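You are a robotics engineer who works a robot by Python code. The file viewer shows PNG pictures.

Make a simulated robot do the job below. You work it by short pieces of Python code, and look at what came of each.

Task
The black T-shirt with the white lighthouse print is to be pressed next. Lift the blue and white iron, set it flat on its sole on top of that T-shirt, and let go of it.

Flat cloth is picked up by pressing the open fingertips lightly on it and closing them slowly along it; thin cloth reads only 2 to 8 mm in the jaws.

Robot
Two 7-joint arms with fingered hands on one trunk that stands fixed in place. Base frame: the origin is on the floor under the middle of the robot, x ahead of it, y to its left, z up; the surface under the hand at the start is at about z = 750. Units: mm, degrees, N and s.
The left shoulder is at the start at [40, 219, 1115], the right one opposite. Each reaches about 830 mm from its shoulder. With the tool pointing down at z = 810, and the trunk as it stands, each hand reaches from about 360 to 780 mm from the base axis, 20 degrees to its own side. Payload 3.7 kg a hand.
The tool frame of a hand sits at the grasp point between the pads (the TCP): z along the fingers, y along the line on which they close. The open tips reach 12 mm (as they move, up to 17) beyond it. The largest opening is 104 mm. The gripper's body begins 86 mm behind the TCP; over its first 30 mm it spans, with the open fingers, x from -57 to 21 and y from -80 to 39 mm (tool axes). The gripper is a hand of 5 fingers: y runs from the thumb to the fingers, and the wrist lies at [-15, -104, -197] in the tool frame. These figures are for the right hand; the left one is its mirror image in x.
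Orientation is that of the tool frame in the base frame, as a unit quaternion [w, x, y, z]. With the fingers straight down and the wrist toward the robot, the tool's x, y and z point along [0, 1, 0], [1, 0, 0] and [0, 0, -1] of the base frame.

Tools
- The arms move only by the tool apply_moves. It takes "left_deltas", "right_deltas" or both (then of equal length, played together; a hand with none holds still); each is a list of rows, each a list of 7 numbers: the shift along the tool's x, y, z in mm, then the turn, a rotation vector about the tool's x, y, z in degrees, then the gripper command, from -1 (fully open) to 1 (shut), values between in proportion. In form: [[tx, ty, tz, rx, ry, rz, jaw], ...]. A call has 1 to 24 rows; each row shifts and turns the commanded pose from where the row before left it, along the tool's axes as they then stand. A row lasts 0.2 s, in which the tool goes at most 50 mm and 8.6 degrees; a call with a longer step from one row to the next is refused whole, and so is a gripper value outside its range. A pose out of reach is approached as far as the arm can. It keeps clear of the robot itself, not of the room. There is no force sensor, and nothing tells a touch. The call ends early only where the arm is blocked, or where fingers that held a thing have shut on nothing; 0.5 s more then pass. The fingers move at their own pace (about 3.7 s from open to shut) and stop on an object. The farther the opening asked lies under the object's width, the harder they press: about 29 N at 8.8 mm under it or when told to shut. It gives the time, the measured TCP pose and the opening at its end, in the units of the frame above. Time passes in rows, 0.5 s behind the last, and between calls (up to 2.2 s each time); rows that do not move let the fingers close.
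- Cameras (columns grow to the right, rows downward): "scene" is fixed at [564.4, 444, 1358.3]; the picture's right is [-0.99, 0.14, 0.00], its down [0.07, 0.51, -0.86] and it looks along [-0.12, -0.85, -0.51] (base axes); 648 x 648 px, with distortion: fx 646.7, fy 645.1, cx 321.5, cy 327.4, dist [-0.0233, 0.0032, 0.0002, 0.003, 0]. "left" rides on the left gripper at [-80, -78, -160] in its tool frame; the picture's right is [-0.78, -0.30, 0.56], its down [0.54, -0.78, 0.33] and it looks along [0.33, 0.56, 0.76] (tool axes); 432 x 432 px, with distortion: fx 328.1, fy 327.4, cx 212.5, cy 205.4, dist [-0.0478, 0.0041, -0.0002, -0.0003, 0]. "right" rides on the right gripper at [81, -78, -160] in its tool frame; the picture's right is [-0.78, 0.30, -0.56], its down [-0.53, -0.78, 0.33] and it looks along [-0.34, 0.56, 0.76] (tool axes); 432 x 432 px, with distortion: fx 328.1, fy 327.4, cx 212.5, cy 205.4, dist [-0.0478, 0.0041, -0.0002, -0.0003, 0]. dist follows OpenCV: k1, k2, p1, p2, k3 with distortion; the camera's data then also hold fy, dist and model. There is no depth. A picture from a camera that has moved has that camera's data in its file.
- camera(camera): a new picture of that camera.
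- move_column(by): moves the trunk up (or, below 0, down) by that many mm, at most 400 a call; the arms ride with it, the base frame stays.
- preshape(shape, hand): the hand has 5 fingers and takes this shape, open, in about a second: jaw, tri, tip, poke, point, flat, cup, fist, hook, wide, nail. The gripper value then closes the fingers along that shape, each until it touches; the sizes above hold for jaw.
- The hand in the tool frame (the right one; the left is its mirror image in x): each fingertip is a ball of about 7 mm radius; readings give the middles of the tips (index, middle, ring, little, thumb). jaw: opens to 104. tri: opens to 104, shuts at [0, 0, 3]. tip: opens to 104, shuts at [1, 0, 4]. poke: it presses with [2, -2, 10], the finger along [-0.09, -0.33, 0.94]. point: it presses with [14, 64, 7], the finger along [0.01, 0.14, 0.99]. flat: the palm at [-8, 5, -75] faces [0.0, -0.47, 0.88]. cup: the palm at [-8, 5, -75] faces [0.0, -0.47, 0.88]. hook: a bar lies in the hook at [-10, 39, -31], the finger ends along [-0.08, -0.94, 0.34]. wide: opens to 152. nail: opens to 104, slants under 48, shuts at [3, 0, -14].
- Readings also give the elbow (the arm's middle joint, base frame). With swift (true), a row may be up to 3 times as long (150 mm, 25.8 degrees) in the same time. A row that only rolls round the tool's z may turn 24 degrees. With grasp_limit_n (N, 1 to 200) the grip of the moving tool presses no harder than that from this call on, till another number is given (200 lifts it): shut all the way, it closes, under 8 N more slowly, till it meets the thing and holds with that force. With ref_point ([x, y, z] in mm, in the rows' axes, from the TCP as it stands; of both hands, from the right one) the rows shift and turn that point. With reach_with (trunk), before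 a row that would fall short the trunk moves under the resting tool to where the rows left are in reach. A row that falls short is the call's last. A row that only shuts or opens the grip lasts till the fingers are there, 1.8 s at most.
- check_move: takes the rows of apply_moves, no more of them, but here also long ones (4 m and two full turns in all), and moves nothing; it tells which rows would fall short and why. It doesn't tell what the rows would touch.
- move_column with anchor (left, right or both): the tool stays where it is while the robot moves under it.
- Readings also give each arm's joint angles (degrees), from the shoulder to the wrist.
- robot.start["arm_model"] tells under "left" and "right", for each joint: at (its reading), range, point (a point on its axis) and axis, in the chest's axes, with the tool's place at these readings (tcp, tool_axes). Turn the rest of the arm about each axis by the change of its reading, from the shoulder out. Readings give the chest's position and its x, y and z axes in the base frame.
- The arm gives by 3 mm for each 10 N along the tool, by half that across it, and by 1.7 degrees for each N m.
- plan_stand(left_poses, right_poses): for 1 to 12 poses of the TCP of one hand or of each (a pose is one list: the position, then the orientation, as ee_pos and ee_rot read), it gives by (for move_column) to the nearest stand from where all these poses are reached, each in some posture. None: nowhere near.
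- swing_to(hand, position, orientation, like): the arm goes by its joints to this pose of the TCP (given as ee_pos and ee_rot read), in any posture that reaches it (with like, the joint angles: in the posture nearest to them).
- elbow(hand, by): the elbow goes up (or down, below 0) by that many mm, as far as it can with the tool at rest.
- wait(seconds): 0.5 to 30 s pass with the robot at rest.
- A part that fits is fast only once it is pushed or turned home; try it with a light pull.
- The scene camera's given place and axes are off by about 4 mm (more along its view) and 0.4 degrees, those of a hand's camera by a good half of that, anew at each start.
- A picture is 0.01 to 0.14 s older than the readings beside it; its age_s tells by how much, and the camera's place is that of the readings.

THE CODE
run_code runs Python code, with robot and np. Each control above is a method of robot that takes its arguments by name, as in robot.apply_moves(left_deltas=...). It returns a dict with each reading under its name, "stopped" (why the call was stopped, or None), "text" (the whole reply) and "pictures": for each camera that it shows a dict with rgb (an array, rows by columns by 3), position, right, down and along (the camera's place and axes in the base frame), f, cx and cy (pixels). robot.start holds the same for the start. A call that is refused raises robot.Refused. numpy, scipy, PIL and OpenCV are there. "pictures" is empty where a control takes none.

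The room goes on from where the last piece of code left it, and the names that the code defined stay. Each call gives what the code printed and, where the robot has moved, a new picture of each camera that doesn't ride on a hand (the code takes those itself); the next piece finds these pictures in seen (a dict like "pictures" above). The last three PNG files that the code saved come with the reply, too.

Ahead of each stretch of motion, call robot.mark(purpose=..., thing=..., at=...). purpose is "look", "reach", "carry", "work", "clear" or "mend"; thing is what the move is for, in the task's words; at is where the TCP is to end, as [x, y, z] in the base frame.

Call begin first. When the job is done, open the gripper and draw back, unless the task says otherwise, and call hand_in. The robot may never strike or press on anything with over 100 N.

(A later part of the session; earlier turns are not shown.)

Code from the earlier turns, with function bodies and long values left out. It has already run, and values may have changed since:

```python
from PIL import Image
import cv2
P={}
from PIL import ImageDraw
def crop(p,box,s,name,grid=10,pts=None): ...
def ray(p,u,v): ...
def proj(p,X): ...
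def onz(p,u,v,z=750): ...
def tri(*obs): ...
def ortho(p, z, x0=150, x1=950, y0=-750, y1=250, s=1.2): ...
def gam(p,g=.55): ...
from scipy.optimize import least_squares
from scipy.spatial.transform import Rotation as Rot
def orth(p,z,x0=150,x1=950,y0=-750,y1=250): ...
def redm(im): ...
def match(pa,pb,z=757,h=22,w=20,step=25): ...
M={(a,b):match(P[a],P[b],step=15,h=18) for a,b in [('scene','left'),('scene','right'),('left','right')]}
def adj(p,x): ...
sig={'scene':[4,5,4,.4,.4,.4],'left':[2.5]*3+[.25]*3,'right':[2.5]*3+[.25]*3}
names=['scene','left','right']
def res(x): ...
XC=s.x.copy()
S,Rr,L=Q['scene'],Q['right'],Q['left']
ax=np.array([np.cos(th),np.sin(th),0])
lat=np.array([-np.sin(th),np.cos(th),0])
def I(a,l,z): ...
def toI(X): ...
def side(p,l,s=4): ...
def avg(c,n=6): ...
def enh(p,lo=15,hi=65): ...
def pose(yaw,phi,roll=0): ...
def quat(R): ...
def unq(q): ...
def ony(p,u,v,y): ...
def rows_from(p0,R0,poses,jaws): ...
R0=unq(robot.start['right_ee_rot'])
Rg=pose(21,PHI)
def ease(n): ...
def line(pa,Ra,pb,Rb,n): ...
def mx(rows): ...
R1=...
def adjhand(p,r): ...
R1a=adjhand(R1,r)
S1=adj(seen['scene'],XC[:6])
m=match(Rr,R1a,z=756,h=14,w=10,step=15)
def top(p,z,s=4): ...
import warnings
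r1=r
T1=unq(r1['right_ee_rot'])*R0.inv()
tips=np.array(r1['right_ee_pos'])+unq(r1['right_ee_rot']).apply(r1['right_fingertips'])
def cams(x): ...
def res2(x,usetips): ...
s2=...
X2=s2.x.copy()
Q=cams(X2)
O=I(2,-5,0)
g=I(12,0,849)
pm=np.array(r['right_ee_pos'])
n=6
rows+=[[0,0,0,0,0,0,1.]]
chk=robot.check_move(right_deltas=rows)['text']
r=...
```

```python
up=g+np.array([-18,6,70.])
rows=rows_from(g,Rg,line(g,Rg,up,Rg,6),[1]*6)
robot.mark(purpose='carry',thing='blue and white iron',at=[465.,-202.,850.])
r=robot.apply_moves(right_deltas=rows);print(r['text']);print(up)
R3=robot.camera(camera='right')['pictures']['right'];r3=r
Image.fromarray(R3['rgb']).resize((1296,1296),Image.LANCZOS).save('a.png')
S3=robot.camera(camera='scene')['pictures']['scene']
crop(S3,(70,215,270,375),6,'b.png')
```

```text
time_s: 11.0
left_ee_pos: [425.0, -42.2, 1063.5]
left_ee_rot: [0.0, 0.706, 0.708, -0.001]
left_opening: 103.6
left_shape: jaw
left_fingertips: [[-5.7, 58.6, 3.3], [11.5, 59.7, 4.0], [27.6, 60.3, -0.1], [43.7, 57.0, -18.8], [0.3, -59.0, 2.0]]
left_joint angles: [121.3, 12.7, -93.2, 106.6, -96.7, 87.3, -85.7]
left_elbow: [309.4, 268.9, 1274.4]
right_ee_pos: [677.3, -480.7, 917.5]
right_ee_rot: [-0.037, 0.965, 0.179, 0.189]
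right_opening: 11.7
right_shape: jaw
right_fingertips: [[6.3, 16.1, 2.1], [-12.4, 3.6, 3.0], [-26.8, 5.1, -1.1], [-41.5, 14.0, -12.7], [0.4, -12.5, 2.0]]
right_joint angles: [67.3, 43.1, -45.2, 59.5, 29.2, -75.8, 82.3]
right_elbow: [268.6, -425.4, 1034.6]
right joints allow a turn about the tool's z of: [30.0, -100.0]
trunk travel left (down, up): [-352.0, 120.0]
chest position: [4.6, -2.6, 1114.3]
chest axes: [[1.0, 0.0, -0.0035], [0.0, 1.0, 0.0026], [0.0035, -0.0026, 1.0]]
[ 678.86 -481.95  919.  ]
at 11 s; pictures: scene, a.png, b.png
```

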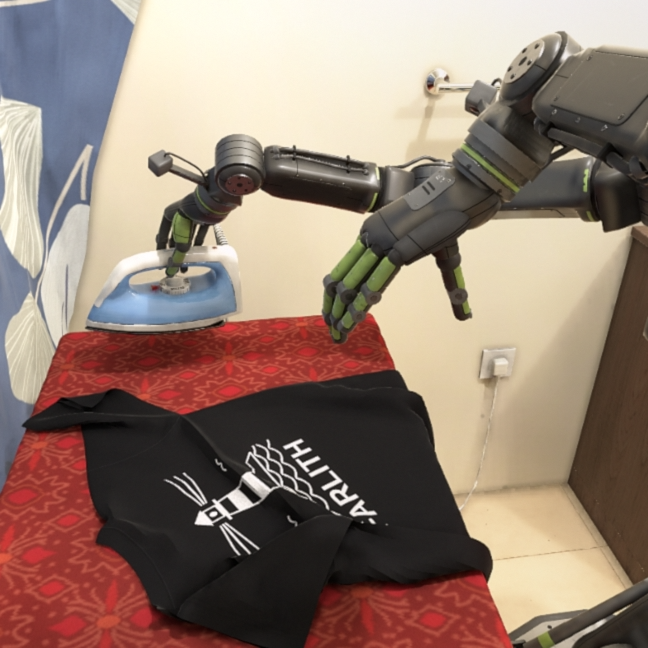

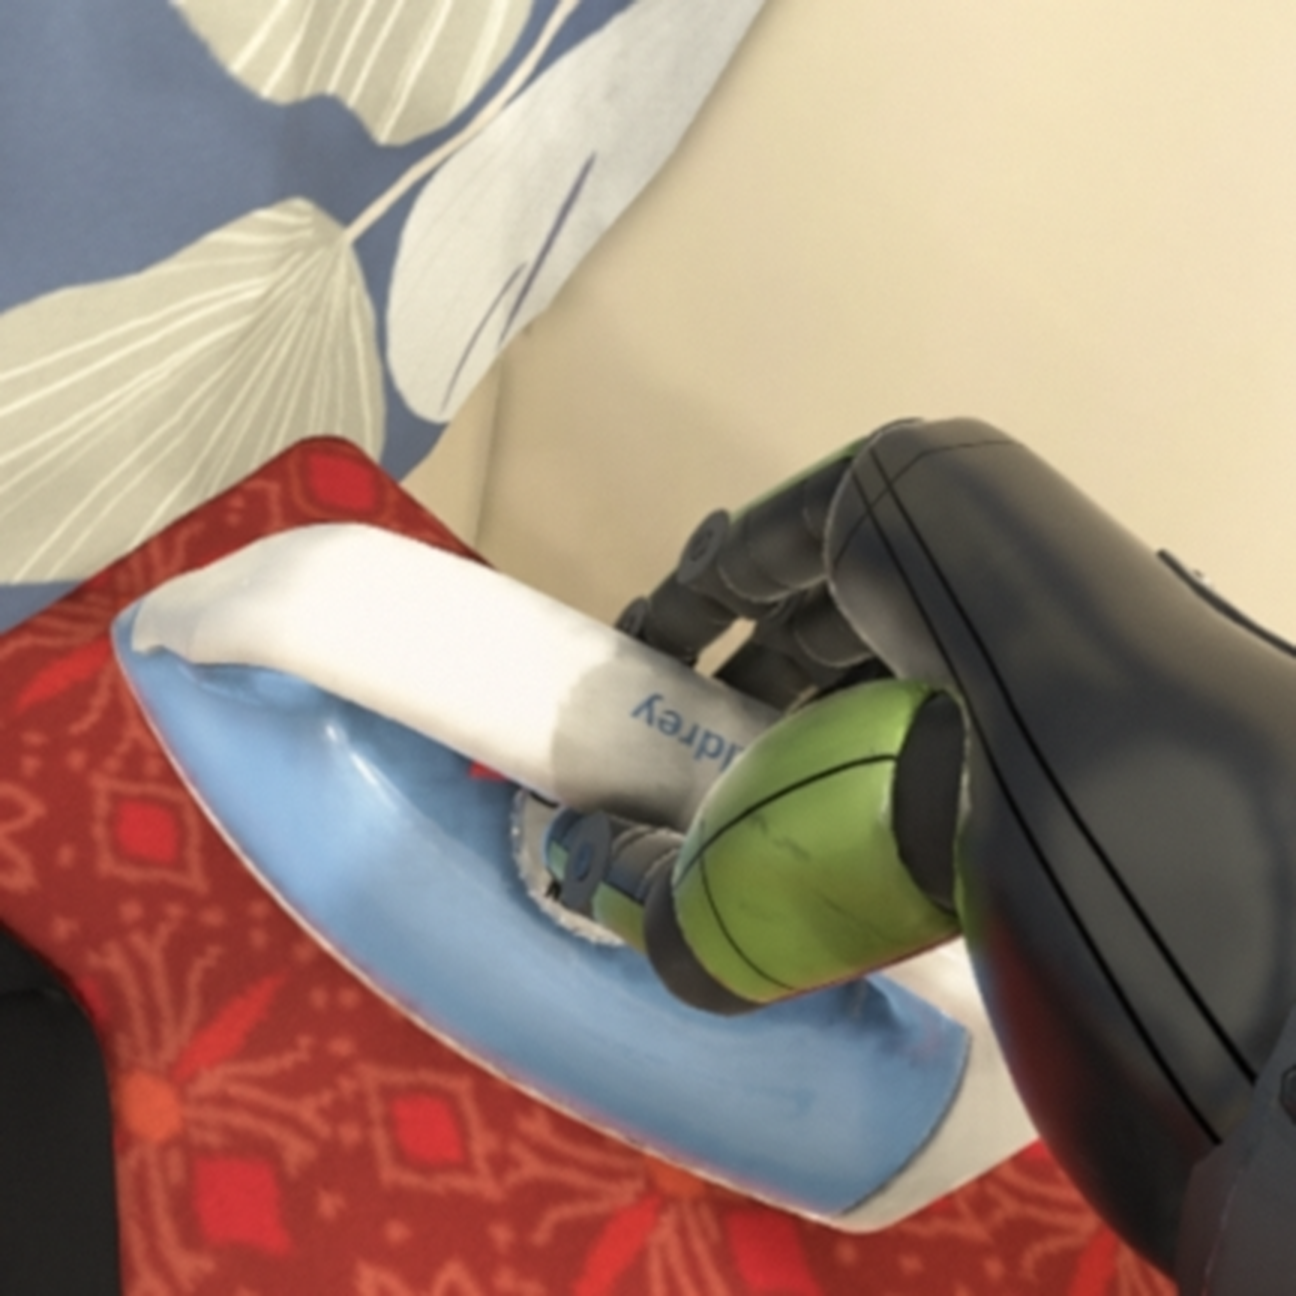

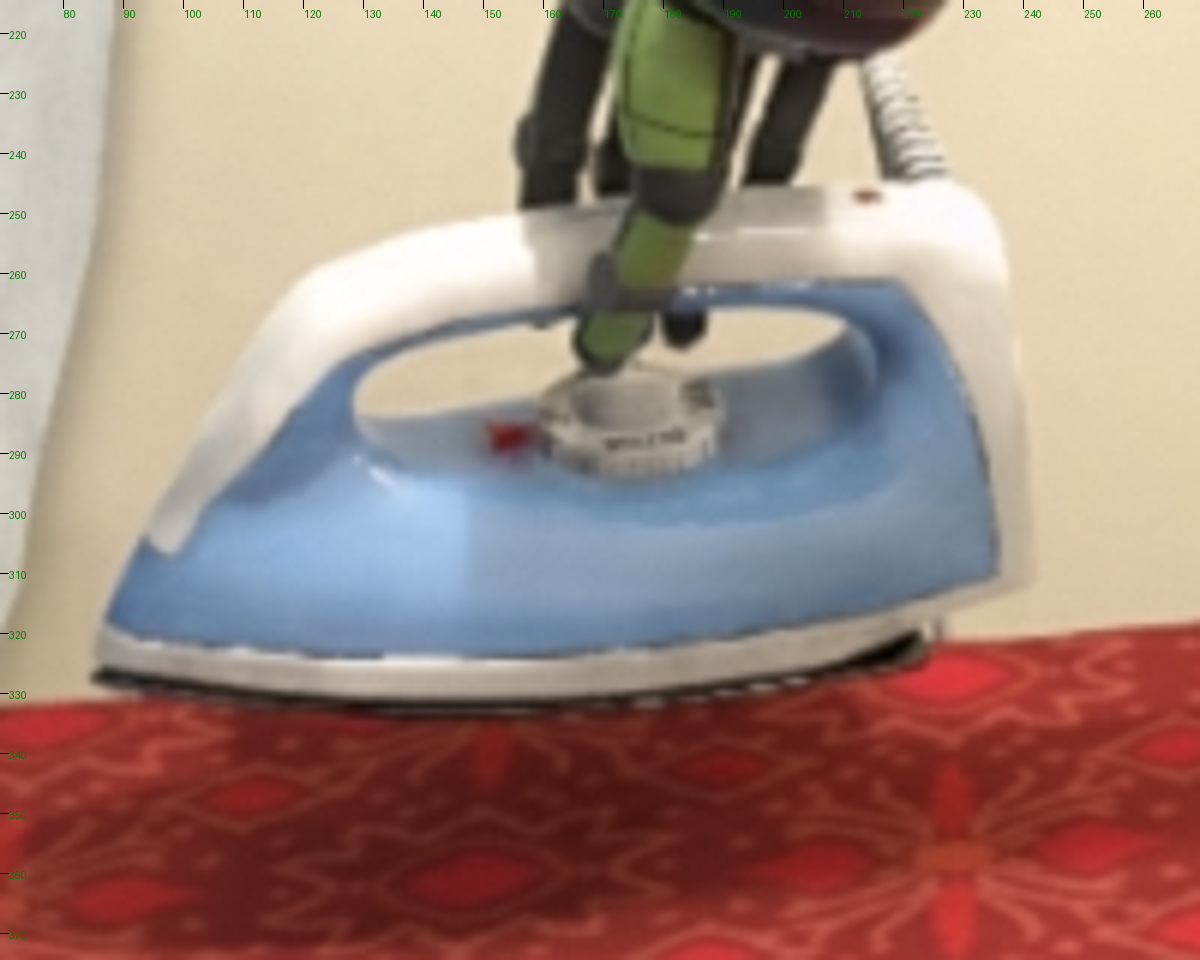

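```python
def adjhand(p,r):
    T=unq(r['right_ee_rot'])*R0.inv()
    return adj(p,np.r_[T.apply(X2[12:15]),T.apply(X2[15:18])])
ZT=X2[18]
Sc,Ra,Rb=Q['scene'],Q['right'],Q['r1']
F={'lamp':tri((Sc,204.7,284.3),(Ra,251.6,129.1)),'ptr':tri((Sc,151.3,329.5),(Ra,227.1,98.6)),
'bc':tri((Sc,232.3,342),(Ra,191.3,157),(Rb,221.8,391)),'wn':tri((Sc,101.7,355.5),(Rb,31.5,266)),
'bt':tri((Sc,212.5,297.7),(Ra,236,133)),'y':tri((Sc,157.5,293.7),(Rb,144.7,270.7)),
'tip':(onz(Sc,89.5,376,ZT+1),0),'sr':(onz(Sc,222.5,358,ZT+1),0)}
for k,v in F.items(): print(k,toI(v[0]),v[1])
Fm={k:toI(v[0])-[0,0,ZT] for k,v in F.items()}
def fit(obs,x0):
    def f(x):
        R=Rot.from_euler('ZYX',x[3:],degrees=True)
        return np.concatenate([proj(p,x[:3]+R.apply(Fm[k]))[0]-uv for p,k,uv in obs])
    s=least_squares(f,x0,loss='soft_l1',jac='3-point');print('resid',s.fun.round(1));print('sd',np.sqrt(np.diag(np.linalg.inv(s.jac.T@s.jac))));return s.x
R3a=adjhand(R3,r3)
obs=[(Sc,'lamp',(213.8,247.1)),(Sc,'ptr',(154.1,287.3)),(Sc,'bc',(236,310)),(Sc,'wn',(98.5,307)),(Sc,'bt',(219.3,261)),(Sc,'tip',(84.8,327.7)),(Sc,'sr',(224.3,323.3)),
(R3a,'bc',(280.7,404)),(R3a,'wn',(46.3,217)),(R3a,'bt',(322.3,343)),(R3a,'y',(211,238.3))]
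x=fit(obs,np.r_[I(-10,10,820),21,0,0]);print(x)
Ri=Rot.from_euler('ZYX',x[3:],degrees=True)
print('sole',x[:3]+Ri.apply([[142,0,0],[-65,48,0],[-65,-48,0]]))
Rih=Ri.inv()*unq(r3['right_ee_rot']);pih=Ri.inv().apply(np.array(r3['right_ee_pos'])-x[:3]);print(pih)
outl=np.array([[-65,48],[-8,51],[24,49],[55,42],[85,31],[115,17],[142,0]]);outl=np.r_[outl,outl[::-1]*[1,-1],outl[:1]];outl=np.c_[outl,np.zeros(len(outl))]
Ot=np.array([462,-208,ZT+3]);Rt=Rot.from_euler('z',114,degrees=True)
for p,nm in ((Sc,'a'),(Q['left'],'b')):
    im=ortho(enh(p),ZT+3,280,820,-430,50,1.6);d=ImageDraw.Draw(im)
    W=Ot+Rt.apply(outl);d.line([((50-w[1])*1.6,(820-w[0])*1.6) for w in W],fill=(0,120,255),width=2);im.save(nm+'.png')
```

```text
lamp [-64.69  -0.93 866.2 ] [0.3, 0.3]
ptr [ 34.51   1.05 809.  ] [0.2, 0.2]
bc [-86.17  50.27 775.7 ] [0.9, 0.8, 1.3]
wn [120.72  11.34 791.3 ] [0.2, 0.2]
bt [-69.52  16.89 849.1 ] [0.8, 0.8]
y [ 15.61   1.77 870.9 ] [0.3, 0.3]
tip [144.2   -3.13 750.33] 0
sr [-65.25  52.54 750.33] 0
resid [-0.  -0.3 -0.6 -0.5 -0.3 -0.8  0.8  0.5  0.6  0.   0.4 -0.6 -0.7  1.7 -4.6 -0.1  0.3  0.6  1.3 -0.1 -0.4 -0.1]
sd [0.51 0.77 0.86 0.29 0.34 0.53]
[ 675.72 -493.87  824.62   16.15   -3.6    -3.98]
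sole [[ 811.85 -454.46  833.53]
 [ 600.29 -465.86  817.22]
 [ 626.53 -557.97  823.86]]
[11.    5.78 93.  ]
at 11 s; pictures: a.png, b.png
```

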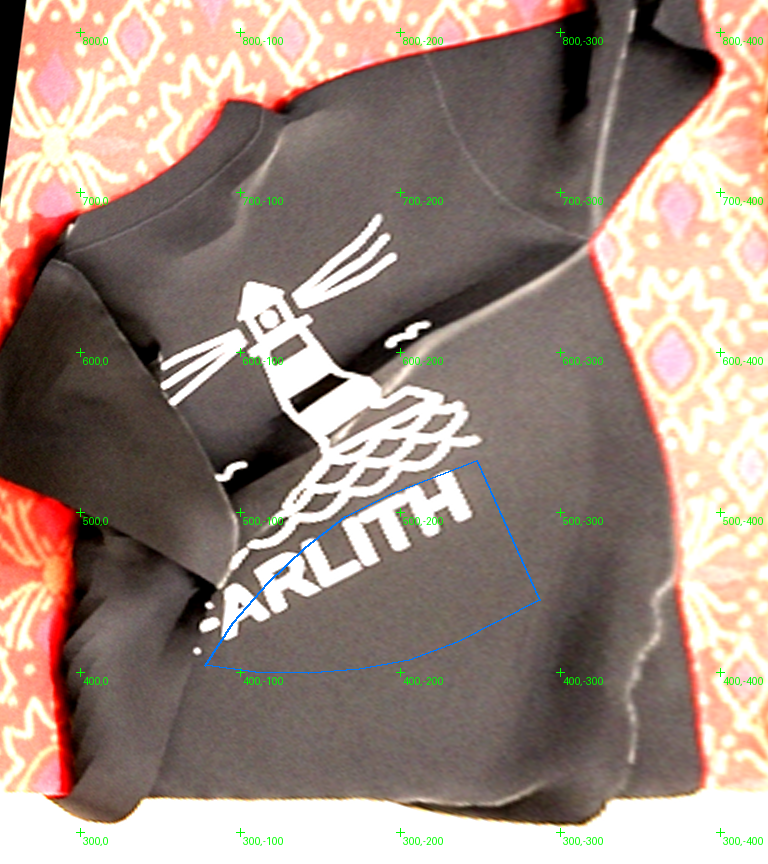

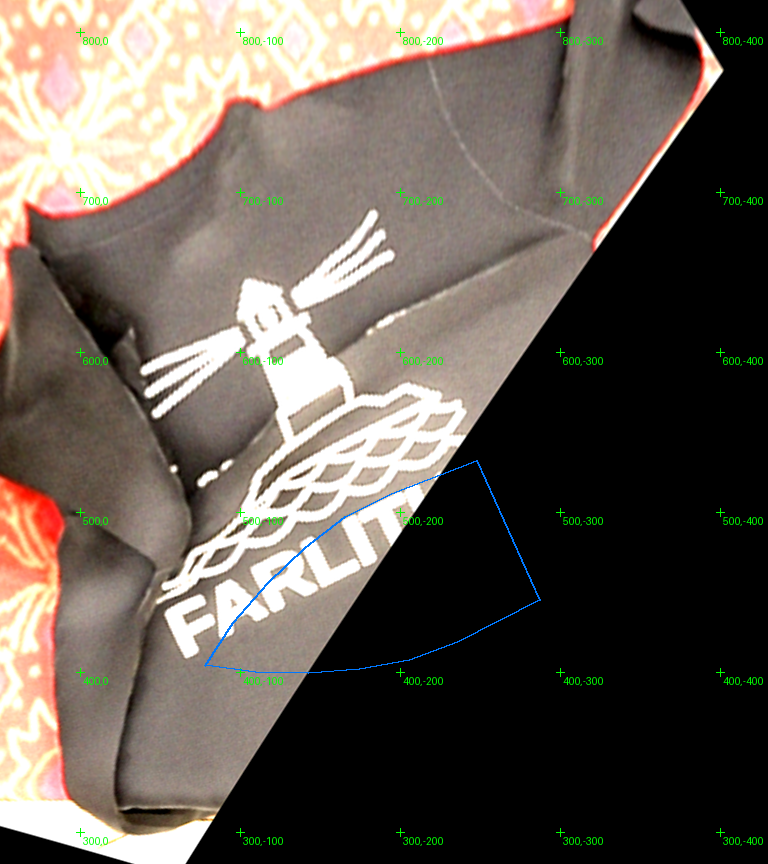

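```python
Ot=np.array([466,-203,ZT+2.5]);Rt=Rot.from_euler('z',114,degrees=True)
Rp=Rt*Rih;pl=Ot+Rt.apply(pih)
pm=np.array(r['right_ee_pos']);Rm=unq(r['right_ee_rot'])
n=20
ab=pl+[0,0,24]
ps=line(pm,Rm,ab,Rp,n)
u=(np.arange(n)+1)/n
w=np.clip((u-.62)/.38,0,1);w=w*w*(3-2*w)
ps=[(np.array([p[0],p[1],pm[2]+(ab[2]-pm[2])*wi+8*np.sin(np.pi*ui)**2]),R) for (p,R),wi,ui in zip(ps,w,u)]
for p,R in ps[9:]:
    Rii=R*Rih.inv();print(p,p+Rii.apply(np.array([142,0,0])-pih))
rows=rows_from(pm,Rm,ps,[1]*n);print(mx(rows))
chk=robot.check_move(right_deltas=rows)['text'];print(chk)
if chk.startswith('every row'):
    robot.mark(purpose='carry',thing='blue and white iron',at=[float(x) for x in pl])
    r=robot.apply_moves(right_deltas=rows);print(r['text']);print(ab,quat(Rp))
    R4=robot.camera(camera='right')['pictures']['right'];r4=r
    Image.fromarray(R4['rgb']).resize((1296,1296),Image.LANCZOS).save('a.png')
    S4=robot.camera(camera='scene')['pictures']['scene']
    Image.fromarray(S4['rgb']).resize((1296,1296),Image.LANCZOS).save('b.png')
    L4=robot.camera(camera='left')['pictures']['left']
    Image.fromarray(L4['rgb']).resize((1296,1296),Image.LANCZOS).save('c.png')
```

```text
[ 566.77 -338.    925.5 ] [ 631.97 -222.27  834.95]
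[ 551.15 -317.83  925.3 ] [ 601.29 -195.33  834.08]
[ 535.79 -298.    924.74] [ 570.45 -170.66  832.94]
[ 520.98 -278.88  922.99] [ 540.25 -148.64  830.74]
[ 506.97 -260.8   917.17] [ 511.48 -129.45  824.59]
[ 494.05 -244.11  908.31] [ 484.89 -113.17  815.5 ]
[ 482.47 -229.16  897.85] [461.16 -99.74 804.9 ]
[ 472.53 -216.33  887.24] [440.93 -89.07 794.23]
[ 464.54 -206.01  877.93] [424.81 -81.06 784.91]
[ 458.88 -198.7   871.33] [413.49 -75.69 778.32]
[ 456.24 -195.3   868.83] [408.24 -73.28 775.83]
(np.float64(25.517077035483066), np.float64(6.932921524400791))
every row is in reach
right fingertips at the last pose, as now bent (base frame): [[467.0, -183.0, 866.0], [465.0, -204.0, 862.0], [473.0, -217.0, 860.0], [490.0, -228.0, 866.0], [444.0, -201.0, 867.0]]
time_s: 15.2
left_ee_pos: [424.8, -42.0, 1063.6]
left_ee_rot: [0.001, 0.706, 0.708, -0.001]
left_opening: 103.6
left_shape: jaw
left_fingertips: [[-5.7, 58.6, 3.3], [11.5, 59.7, 4.0], [27.6, 60.3, -0.1], [43.7, 57.0, -18.8], [0.3, -59.0, 2.0]]
left_joint angles: [121.2, 12.6, -93.3, 106.5, -96.8, 87.2, -85.7]
left_elbow: [309.4, 268.9, 1274.4]
right_ee_pos: [455.7, -196.9, 868.0]
right_ee_rot: [-0.162, 0.509, 0.844, 0.049]
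right_opening: 11.7
right_shape: jaw
right_fingertips: [[6.3, 16.1, 2.1], [-11.4, 4.2, 3.2], [-26.8, 5.1, -1.1], [-41.5, 14.0, -12.7], [0.0, -13.3, 2.3]]
right_joint angles: [47.2, 57.5, -45.3, 109.4, 79.9, -67.1, 18.8]
right_elbow: [181.0, -479.7, 998.9]
right joints allow a turn about the tool's z of: [180.0, -170.0]
trunk travel left (down, up): [-352.0, 120.0]
chest position: [2.9, -2.8, 1113.7]
chest axes: [[1.0, 0.0, -0.0025], [0.0, 1.0, 0.002], [0.0025, -0.002, 1.0]]
[ 456.24 -195.3   868.83] [np.float64(-0.1613166779987021), np.float64(0.50650376790976), np.float64(0.8455113940737615), np.float64(0.05041175442417445)]
at 17 s; pictures: scene, a.png, b.png, c.png
```

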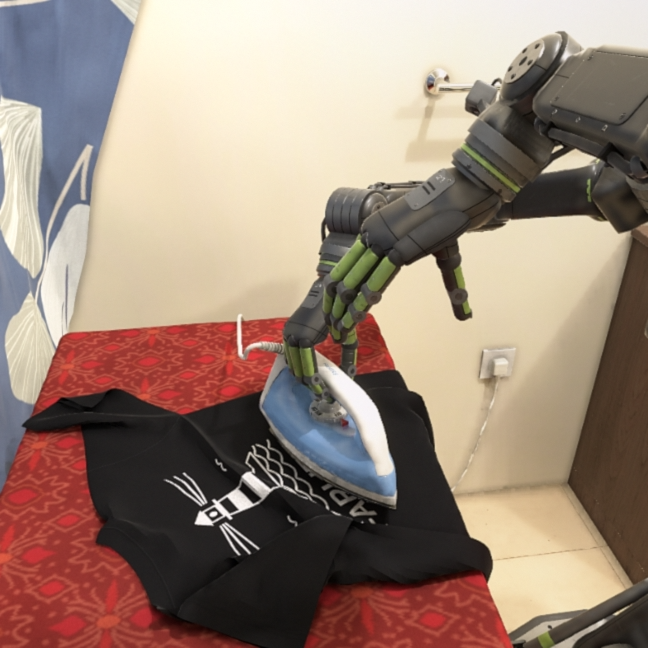

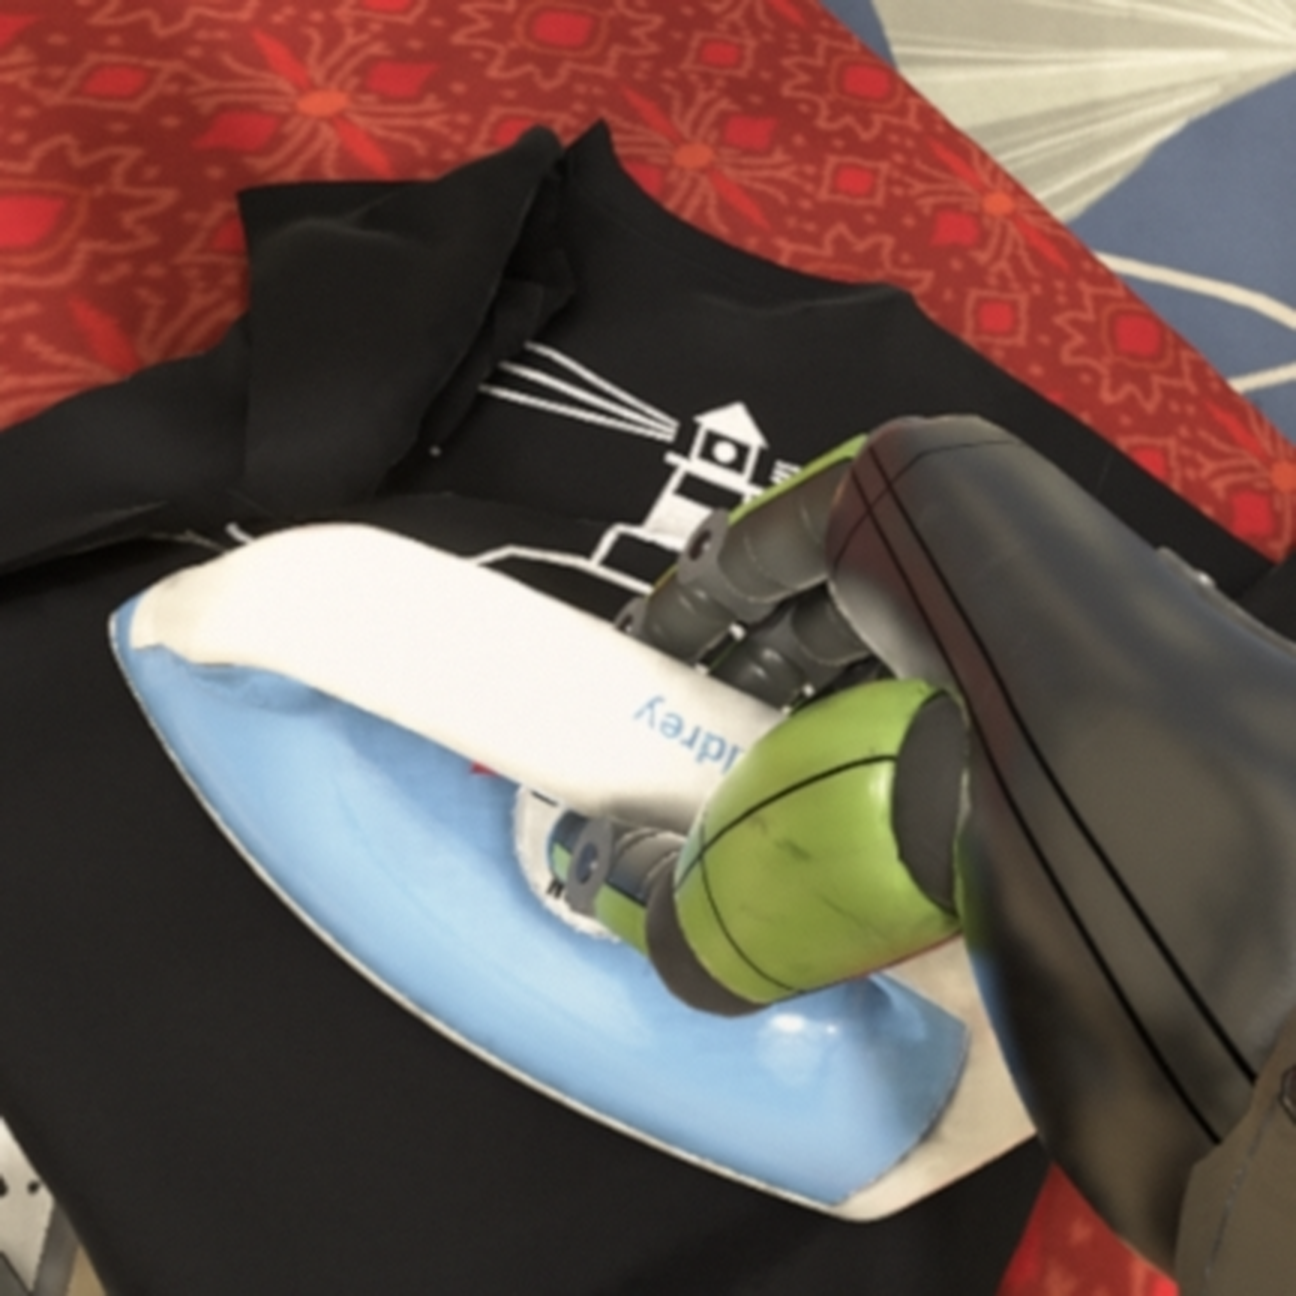

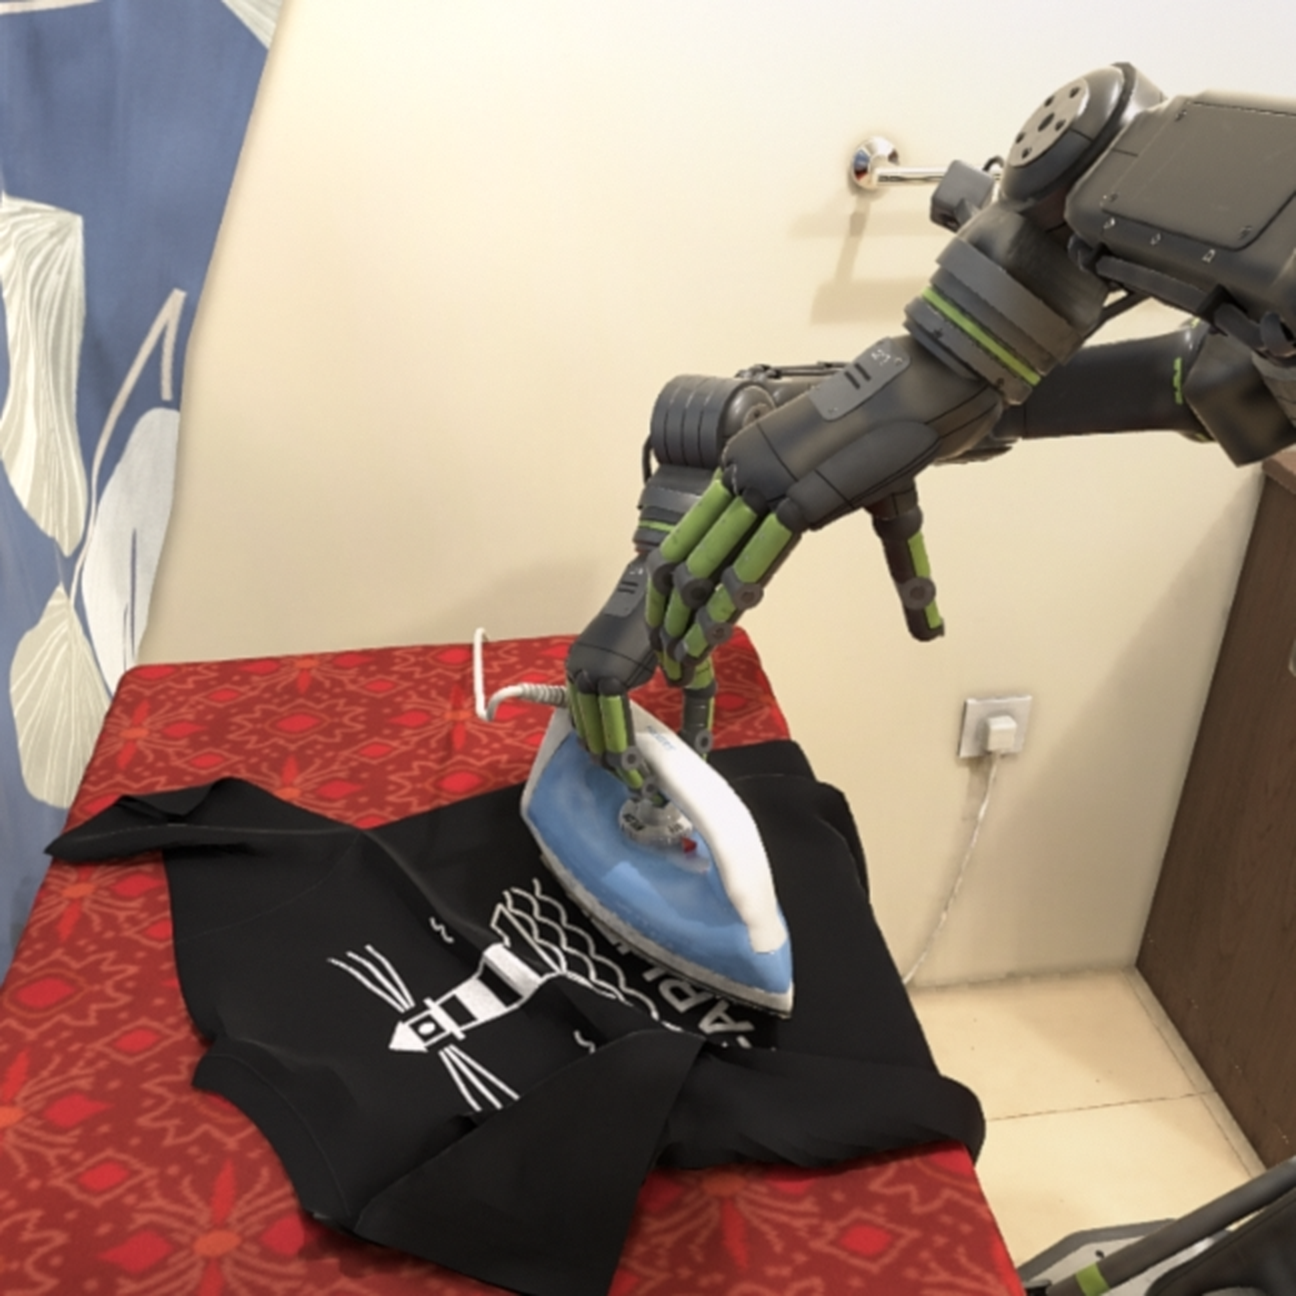

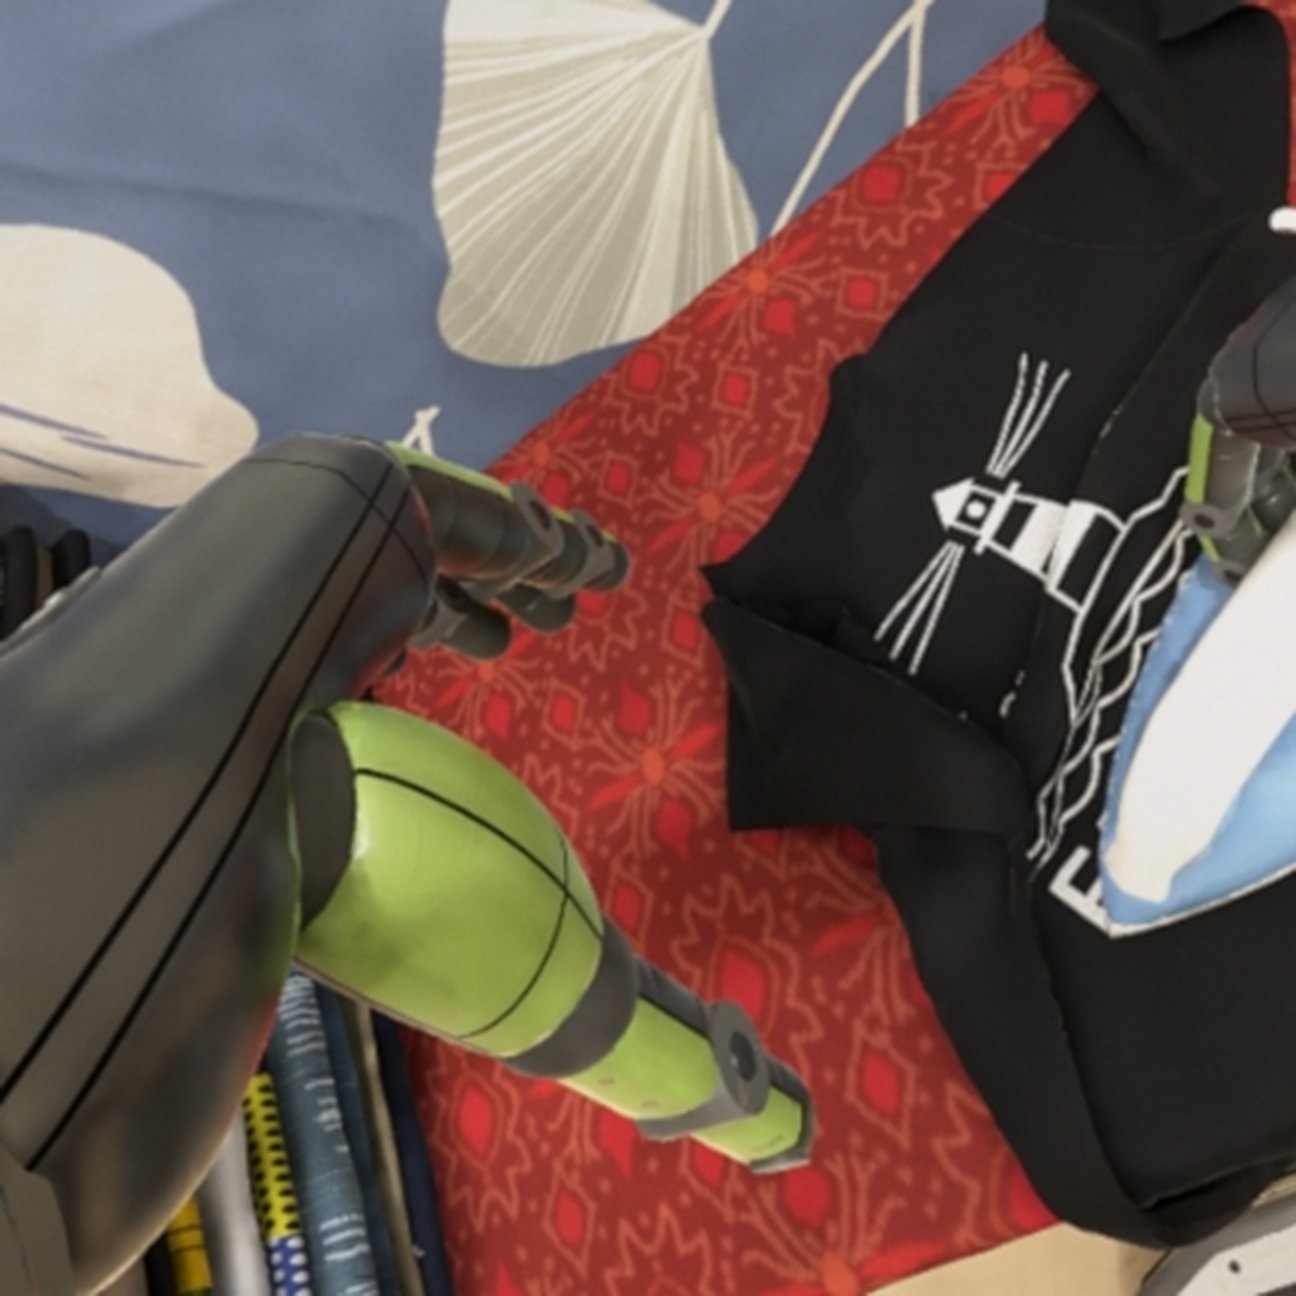

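```python
for k in ['bc','wn','sr']: Fm[k+'2']=Fm[k]*[1,-1,1]
Fm['tip']=np.array([144,0,1.])
R4a=adjhand(R4,r4);L4a=adj(L4,X2[6:12])
obs=[(Sc,'ptr',(344.3,422.5)),(Sc,'tip',(394.5,508.5)),(Sc,'wn2',(377,476)),(Sc,'bc2',(263.3,406)),
(R4a,'bc',(280.7,401)),(R4a,'wn',(44,216.3)),(R4a,'bt',(321.7,342.3)),(R4a,'y',(211.3,239)),(L4a,'wn',(388,300))]
x=fit(obs,np.r_[Ot+[0,0,24],114,0,0]);print(x)
Ri=Rot.from_euler('ZYX',x[3:],degrees=True)
print('sole',x[:3]+Ri.apply([[142,0,0],[-65,48,0],[-65,-48,0]]))
crop(S4,(230,320,430,540),5,'a.png',pts=proj(Sc,x[:3]+Ri.apply(np.r_[outl,list(Fm.values())])))
```

```text
resid [ 0.7 -1.6  0.4  0.9 -0.  -0.5  2.2 -0.1 -5.8 -0.5  1.5  0.2  0.9 -0.4 -0.4 -0.   0.6 -0.6]
sd [0.76 0.6  0.9  0.25 0.35 0.52]
[ 463.35 -202.73  775.02  114.02   -0.78   -0.52]
sole [[ 405.56  -73.03  776.96]
 [ 445.96 -281.62  773.7 ]
 [ 533.65 -242.57  774.57]]
at 17 s; pictures: a.png
```

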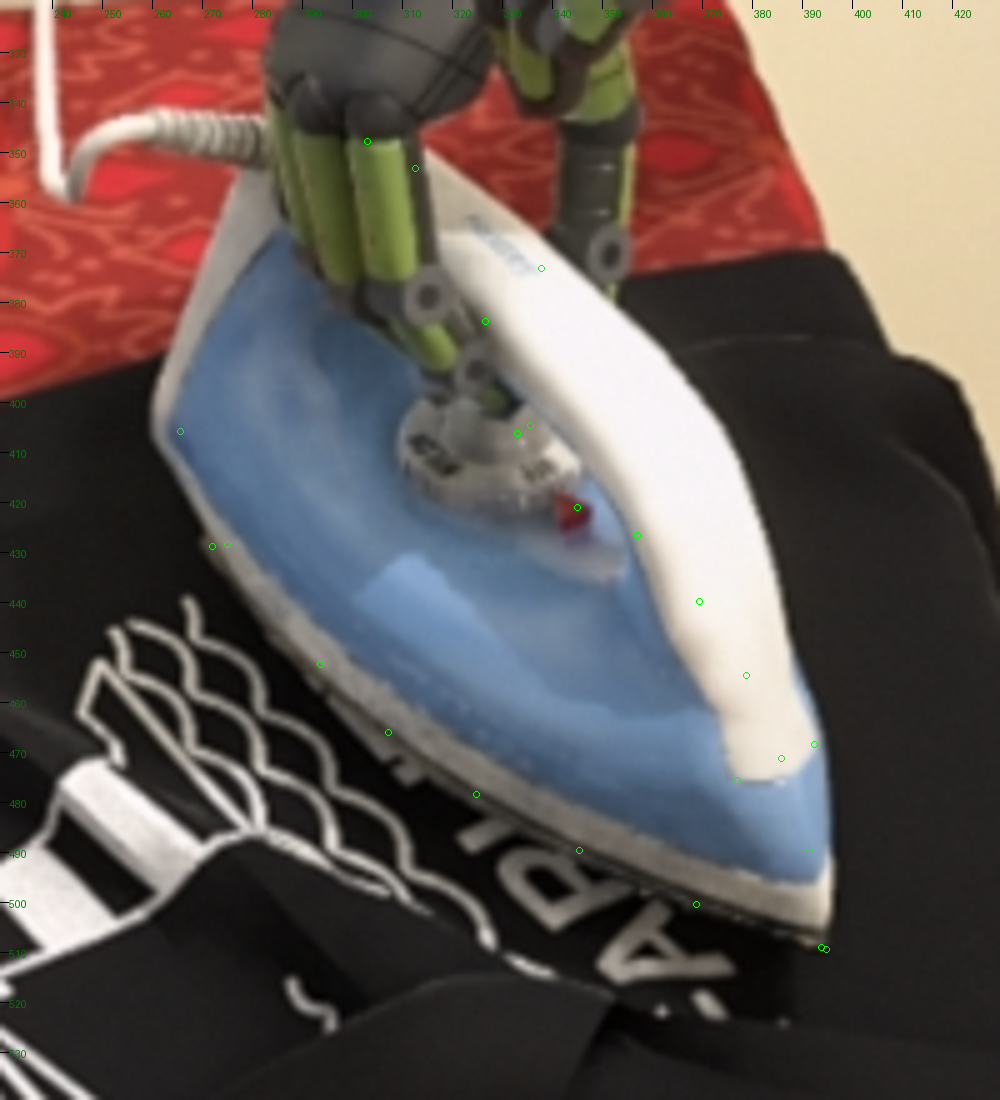

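```python
pm=np.array(r['right_ee_pos']);Rm=unq(r['right_ee_rot'])
dR=(Rt*Ri.inv()).as_rotvec()*.7
ps=[(pm+[1.5*t,0,-26*t],Rot.from_rotvec(dR*t)*Rm) for t in (.22,.5,.72,.86,.94,1.)]
rows=rows_from(pm,Rm,ps,[1]*6)
robot.mark(purpose='carry',thing='blue and white iron',at=[float(v) for v in ps[-1][0]])
r=robot.apply_moves(right_deltas=rows);print(r['text']);print(ps[-1][0])
R5=robot.camera(camera='right')['pictures']['right'];r5=r
Image.fromarray(R5['rgb']).resize((1296,1296),Image.LANCZOS).save('a.png')
S5=robot.camera(camera='scene')['pictures']['scene']
crop(S5,(230,320,430,540),5,'b.png',pts=proj(Sc,[x[0]+1.5,x[1],ZT+2.5]+Rt.apply(np.r_[outl,list(Fm.values())])))
```

```text
time_s: 18.6
left_ee_pos: [423.9, -41.7, 1063.2]
left_ee_rot: [0.001, 0.706, 0.708, -0.001]
left_opening: 103.6
left_shape: jaw
left_fingertips: [[-5.7, 58.6, 3.3], [11.5, 59.7, 4.0], [27.6, 60.3, -0.1], [43.7, 57.0, -18.8], [0.3, -59.0, 2.0]]
left_joint angles: [121.1, 12.5, -93.4, 106.4, -96.9, 87.2, -85.7]
left_elbow: [308.4, 267.0, 1275.0]
right_ee_pos: [459.2, -196.6, 843.7]
right_ee_rot: [-0.159, 0.509, 0.845, 0.043]
right_opening: 11.7
right_shape: jaw
right_fingertips: [[8.1, 14.1, 2.9], [-9.9, 3.3, 2.0], [-27.4, 3.7, -1.3], [-41.5, 14.0, -12.7], [0.0, -13.3, 2.3]]
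right_joint angles: [45.2, 56.6, -46.5, 107.8, 77.7, -65.1, 17.2]
right_elbow: [182.0, -474.0, 993.4]
right joints allow a turn about the tool's z of: [180.0, -170.0]
trunk travel left (down, up): [-352.0, 120.0]
chest position: [2.3, -1.1, 1114.9]
chest axes: [[1.0, 0.0001, -0.0019], [-0.0001, 1.0, 0.0015], [0.0019, -0.0015, 1.0]]
[ 457.2 -196.9  842. ]
at 19 s; pictures: scene, a.png, b.png
```

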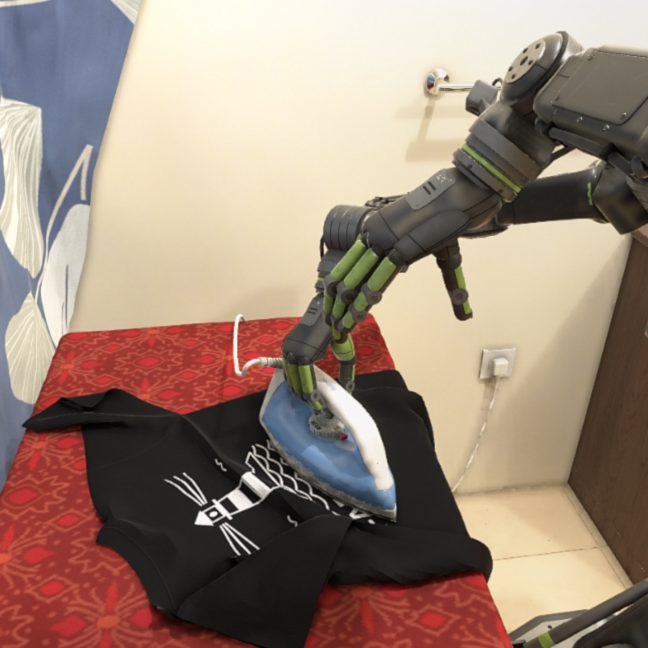

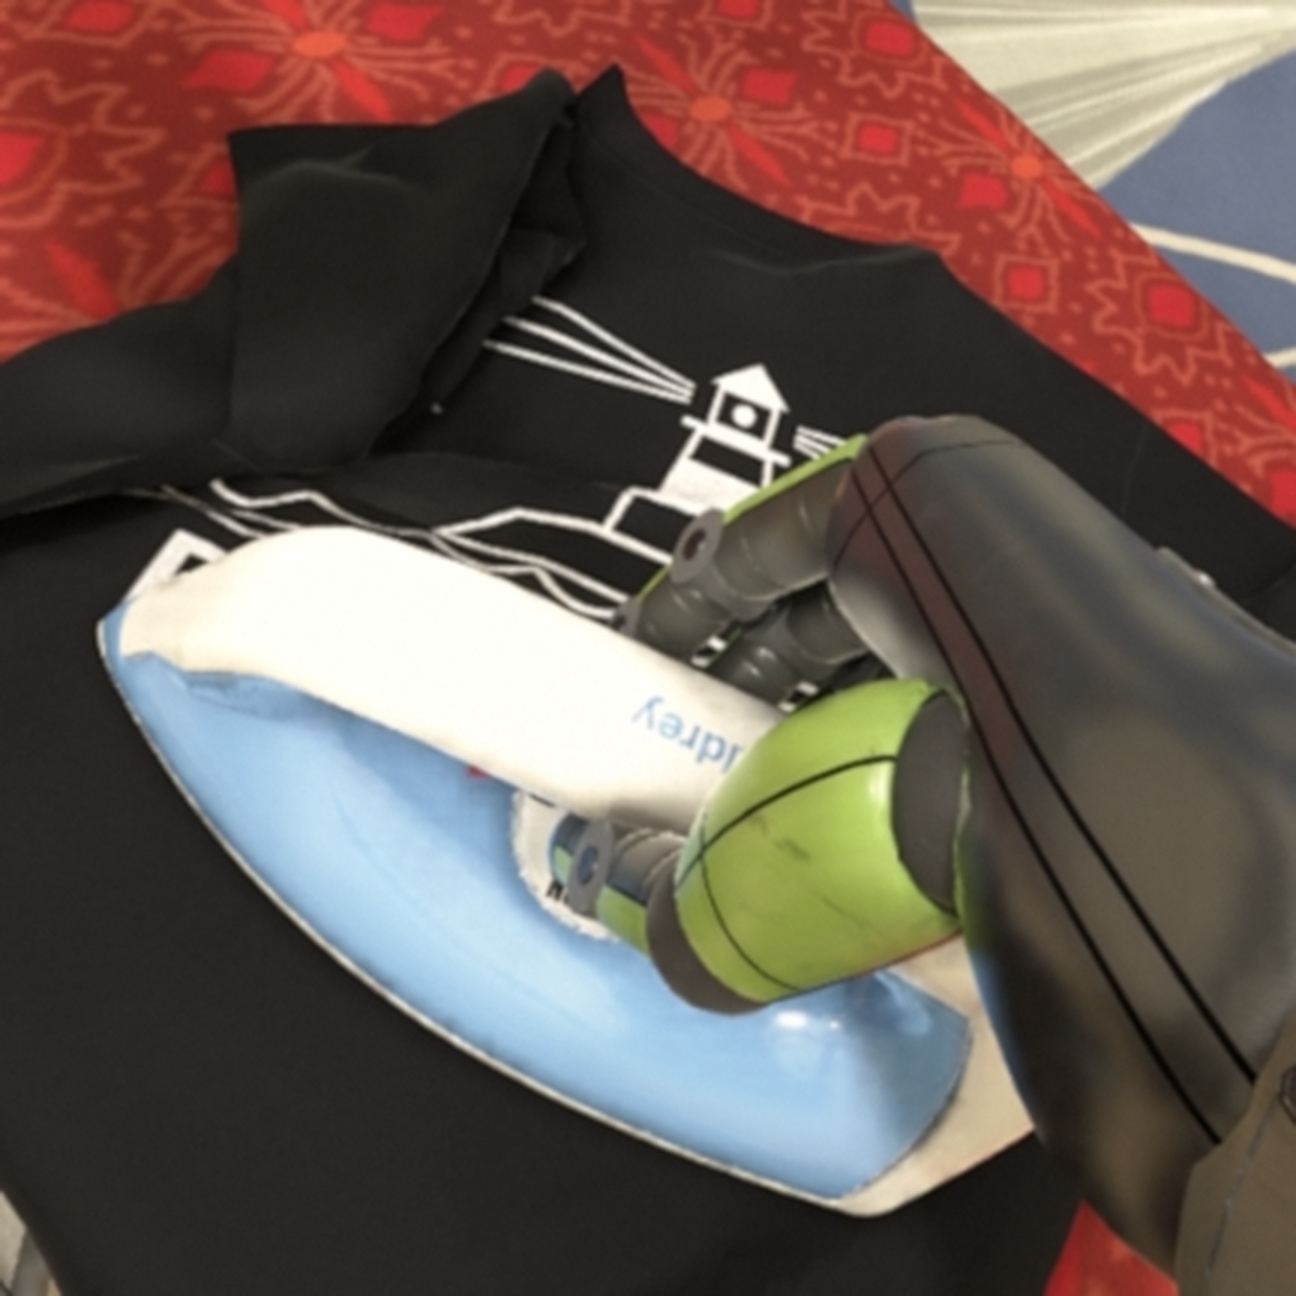

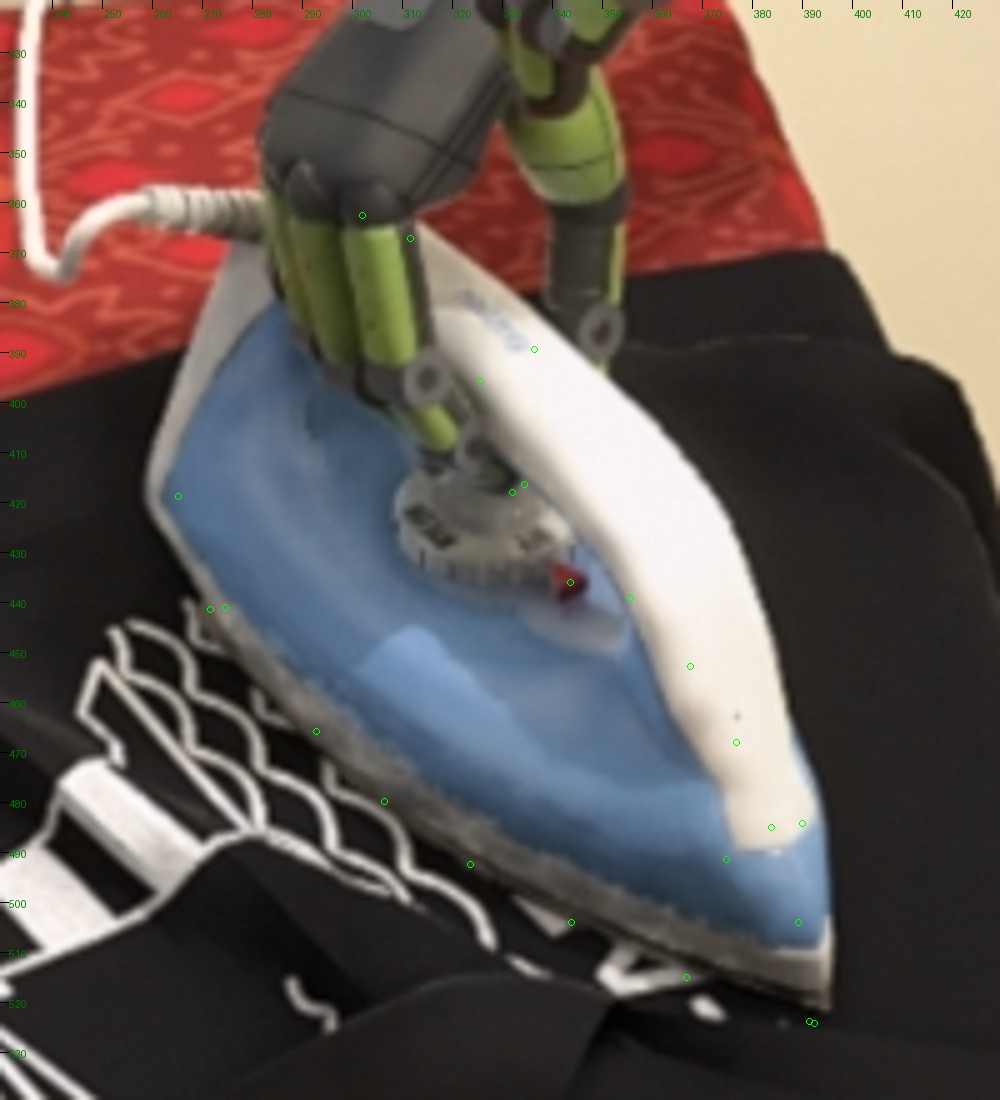

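```python
pm=np.array(r['right_ee_pos']);Rm=unq(r['right_ee_rot'])
back=-Rt.apply([1,0,0])
end=pm+back*55+[0,0,145]
robot.mark(purpose='clear',thing='blue and white iron',at=[float(v) for v in end])
r=robot.apply_moves(right_deltas=[[0,0,0,0,0,0,-.45]]);print(r['right_opening'],r['right_fingertips'],r['right_ee_pos'],r['stopped'])
if r['right_opening']>55:
    ps=[(pm+back*55*t**1.6+[0,0,145*t],Rm) for t in ease(8)]
    r=robot.apply_moves(right_deltas=rows_from(pm,Rm,ps,[-.55,-.65,-.75,-.85,-.95,-1,-1,-1]));print(r['text'])
R6=robot.camera(camera='right')['pictures']['right'];r6=r
Image.fromarray(R6['rgb']).resize((1296,1296),Image.LANCZOS).save('a.png')
S6=robot.camera(camera='scene')['pictures']['scene']
crop(S6,(230,320,430,540),5,'b.png')
L6=robot.camera(camera='left')['pictures']['left']
Image.fromarray(L6['rgb']).resize((1296,1296),Image.LANCZOS).save('c.png')
```

```text
76.8 [[6.2, 45.5, 4.4], [-10.9, 44.0, 3.9], [-27.8, 45.0, 0.3], [-41.9, 47.1, -13.6], [-0.5, -45.8, 3.1]] [457.5, -196.2, 842.9] None
time_s: 22.7
left_ee_pos: [424.1, -41.8, 1063.1]
left_ee_rot: [0.001, 0.706, 0.708, -0.001]
left_opening: 103.6
left_shape: jaw
left_fingertips: [[-5.7, 58.6, 3.3], [11.5, 59.7, 4.0], [27.6, 60.3, -0.1], [43.7, 57.0, -18.8], [0.3, -59.0, 2.0]]
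left_joint angles: [121.1, 12.5, -93.4, 106.4, -96.9, 87.2, -85.7]
left_elbow: [311.3, 268.7, 1278.3]
right_ee_pos: [478.9, -245.4, 988.2]
right_ee_rot: [-0.159, 0.509, 0.845, 0.043]
right_opening: 98.6
right_shape: jaw
right_fingertips: [[5.9, 59.7, 3.0], [-11.5, 58.8, 4.2], [-28.3, 58.8, 0.4], [-43.1, 53.7, -18.2], [-0.1, -58.2, 2.5]]
right_joint angles: [62.7, 57.1, -39.3, 99.7, 90.7, -84.4, 13.8]
right_elbow: [207.6, -476.5, 1043.8]
right joints allow a turn about the tool's z of: [160.0, -90.0]
trunk travel left (down, up): [-352.0, 120.0]
chest position: [2.2, -1.2, 1114.9]
chest axes: [[1.0, 0.0, -0.0019], [0.0, 1.0, 0.0016], [0.0019, -0.0016, 1.0]]
at 23 s; pictures: scene, a.png, b.png, c.png
```

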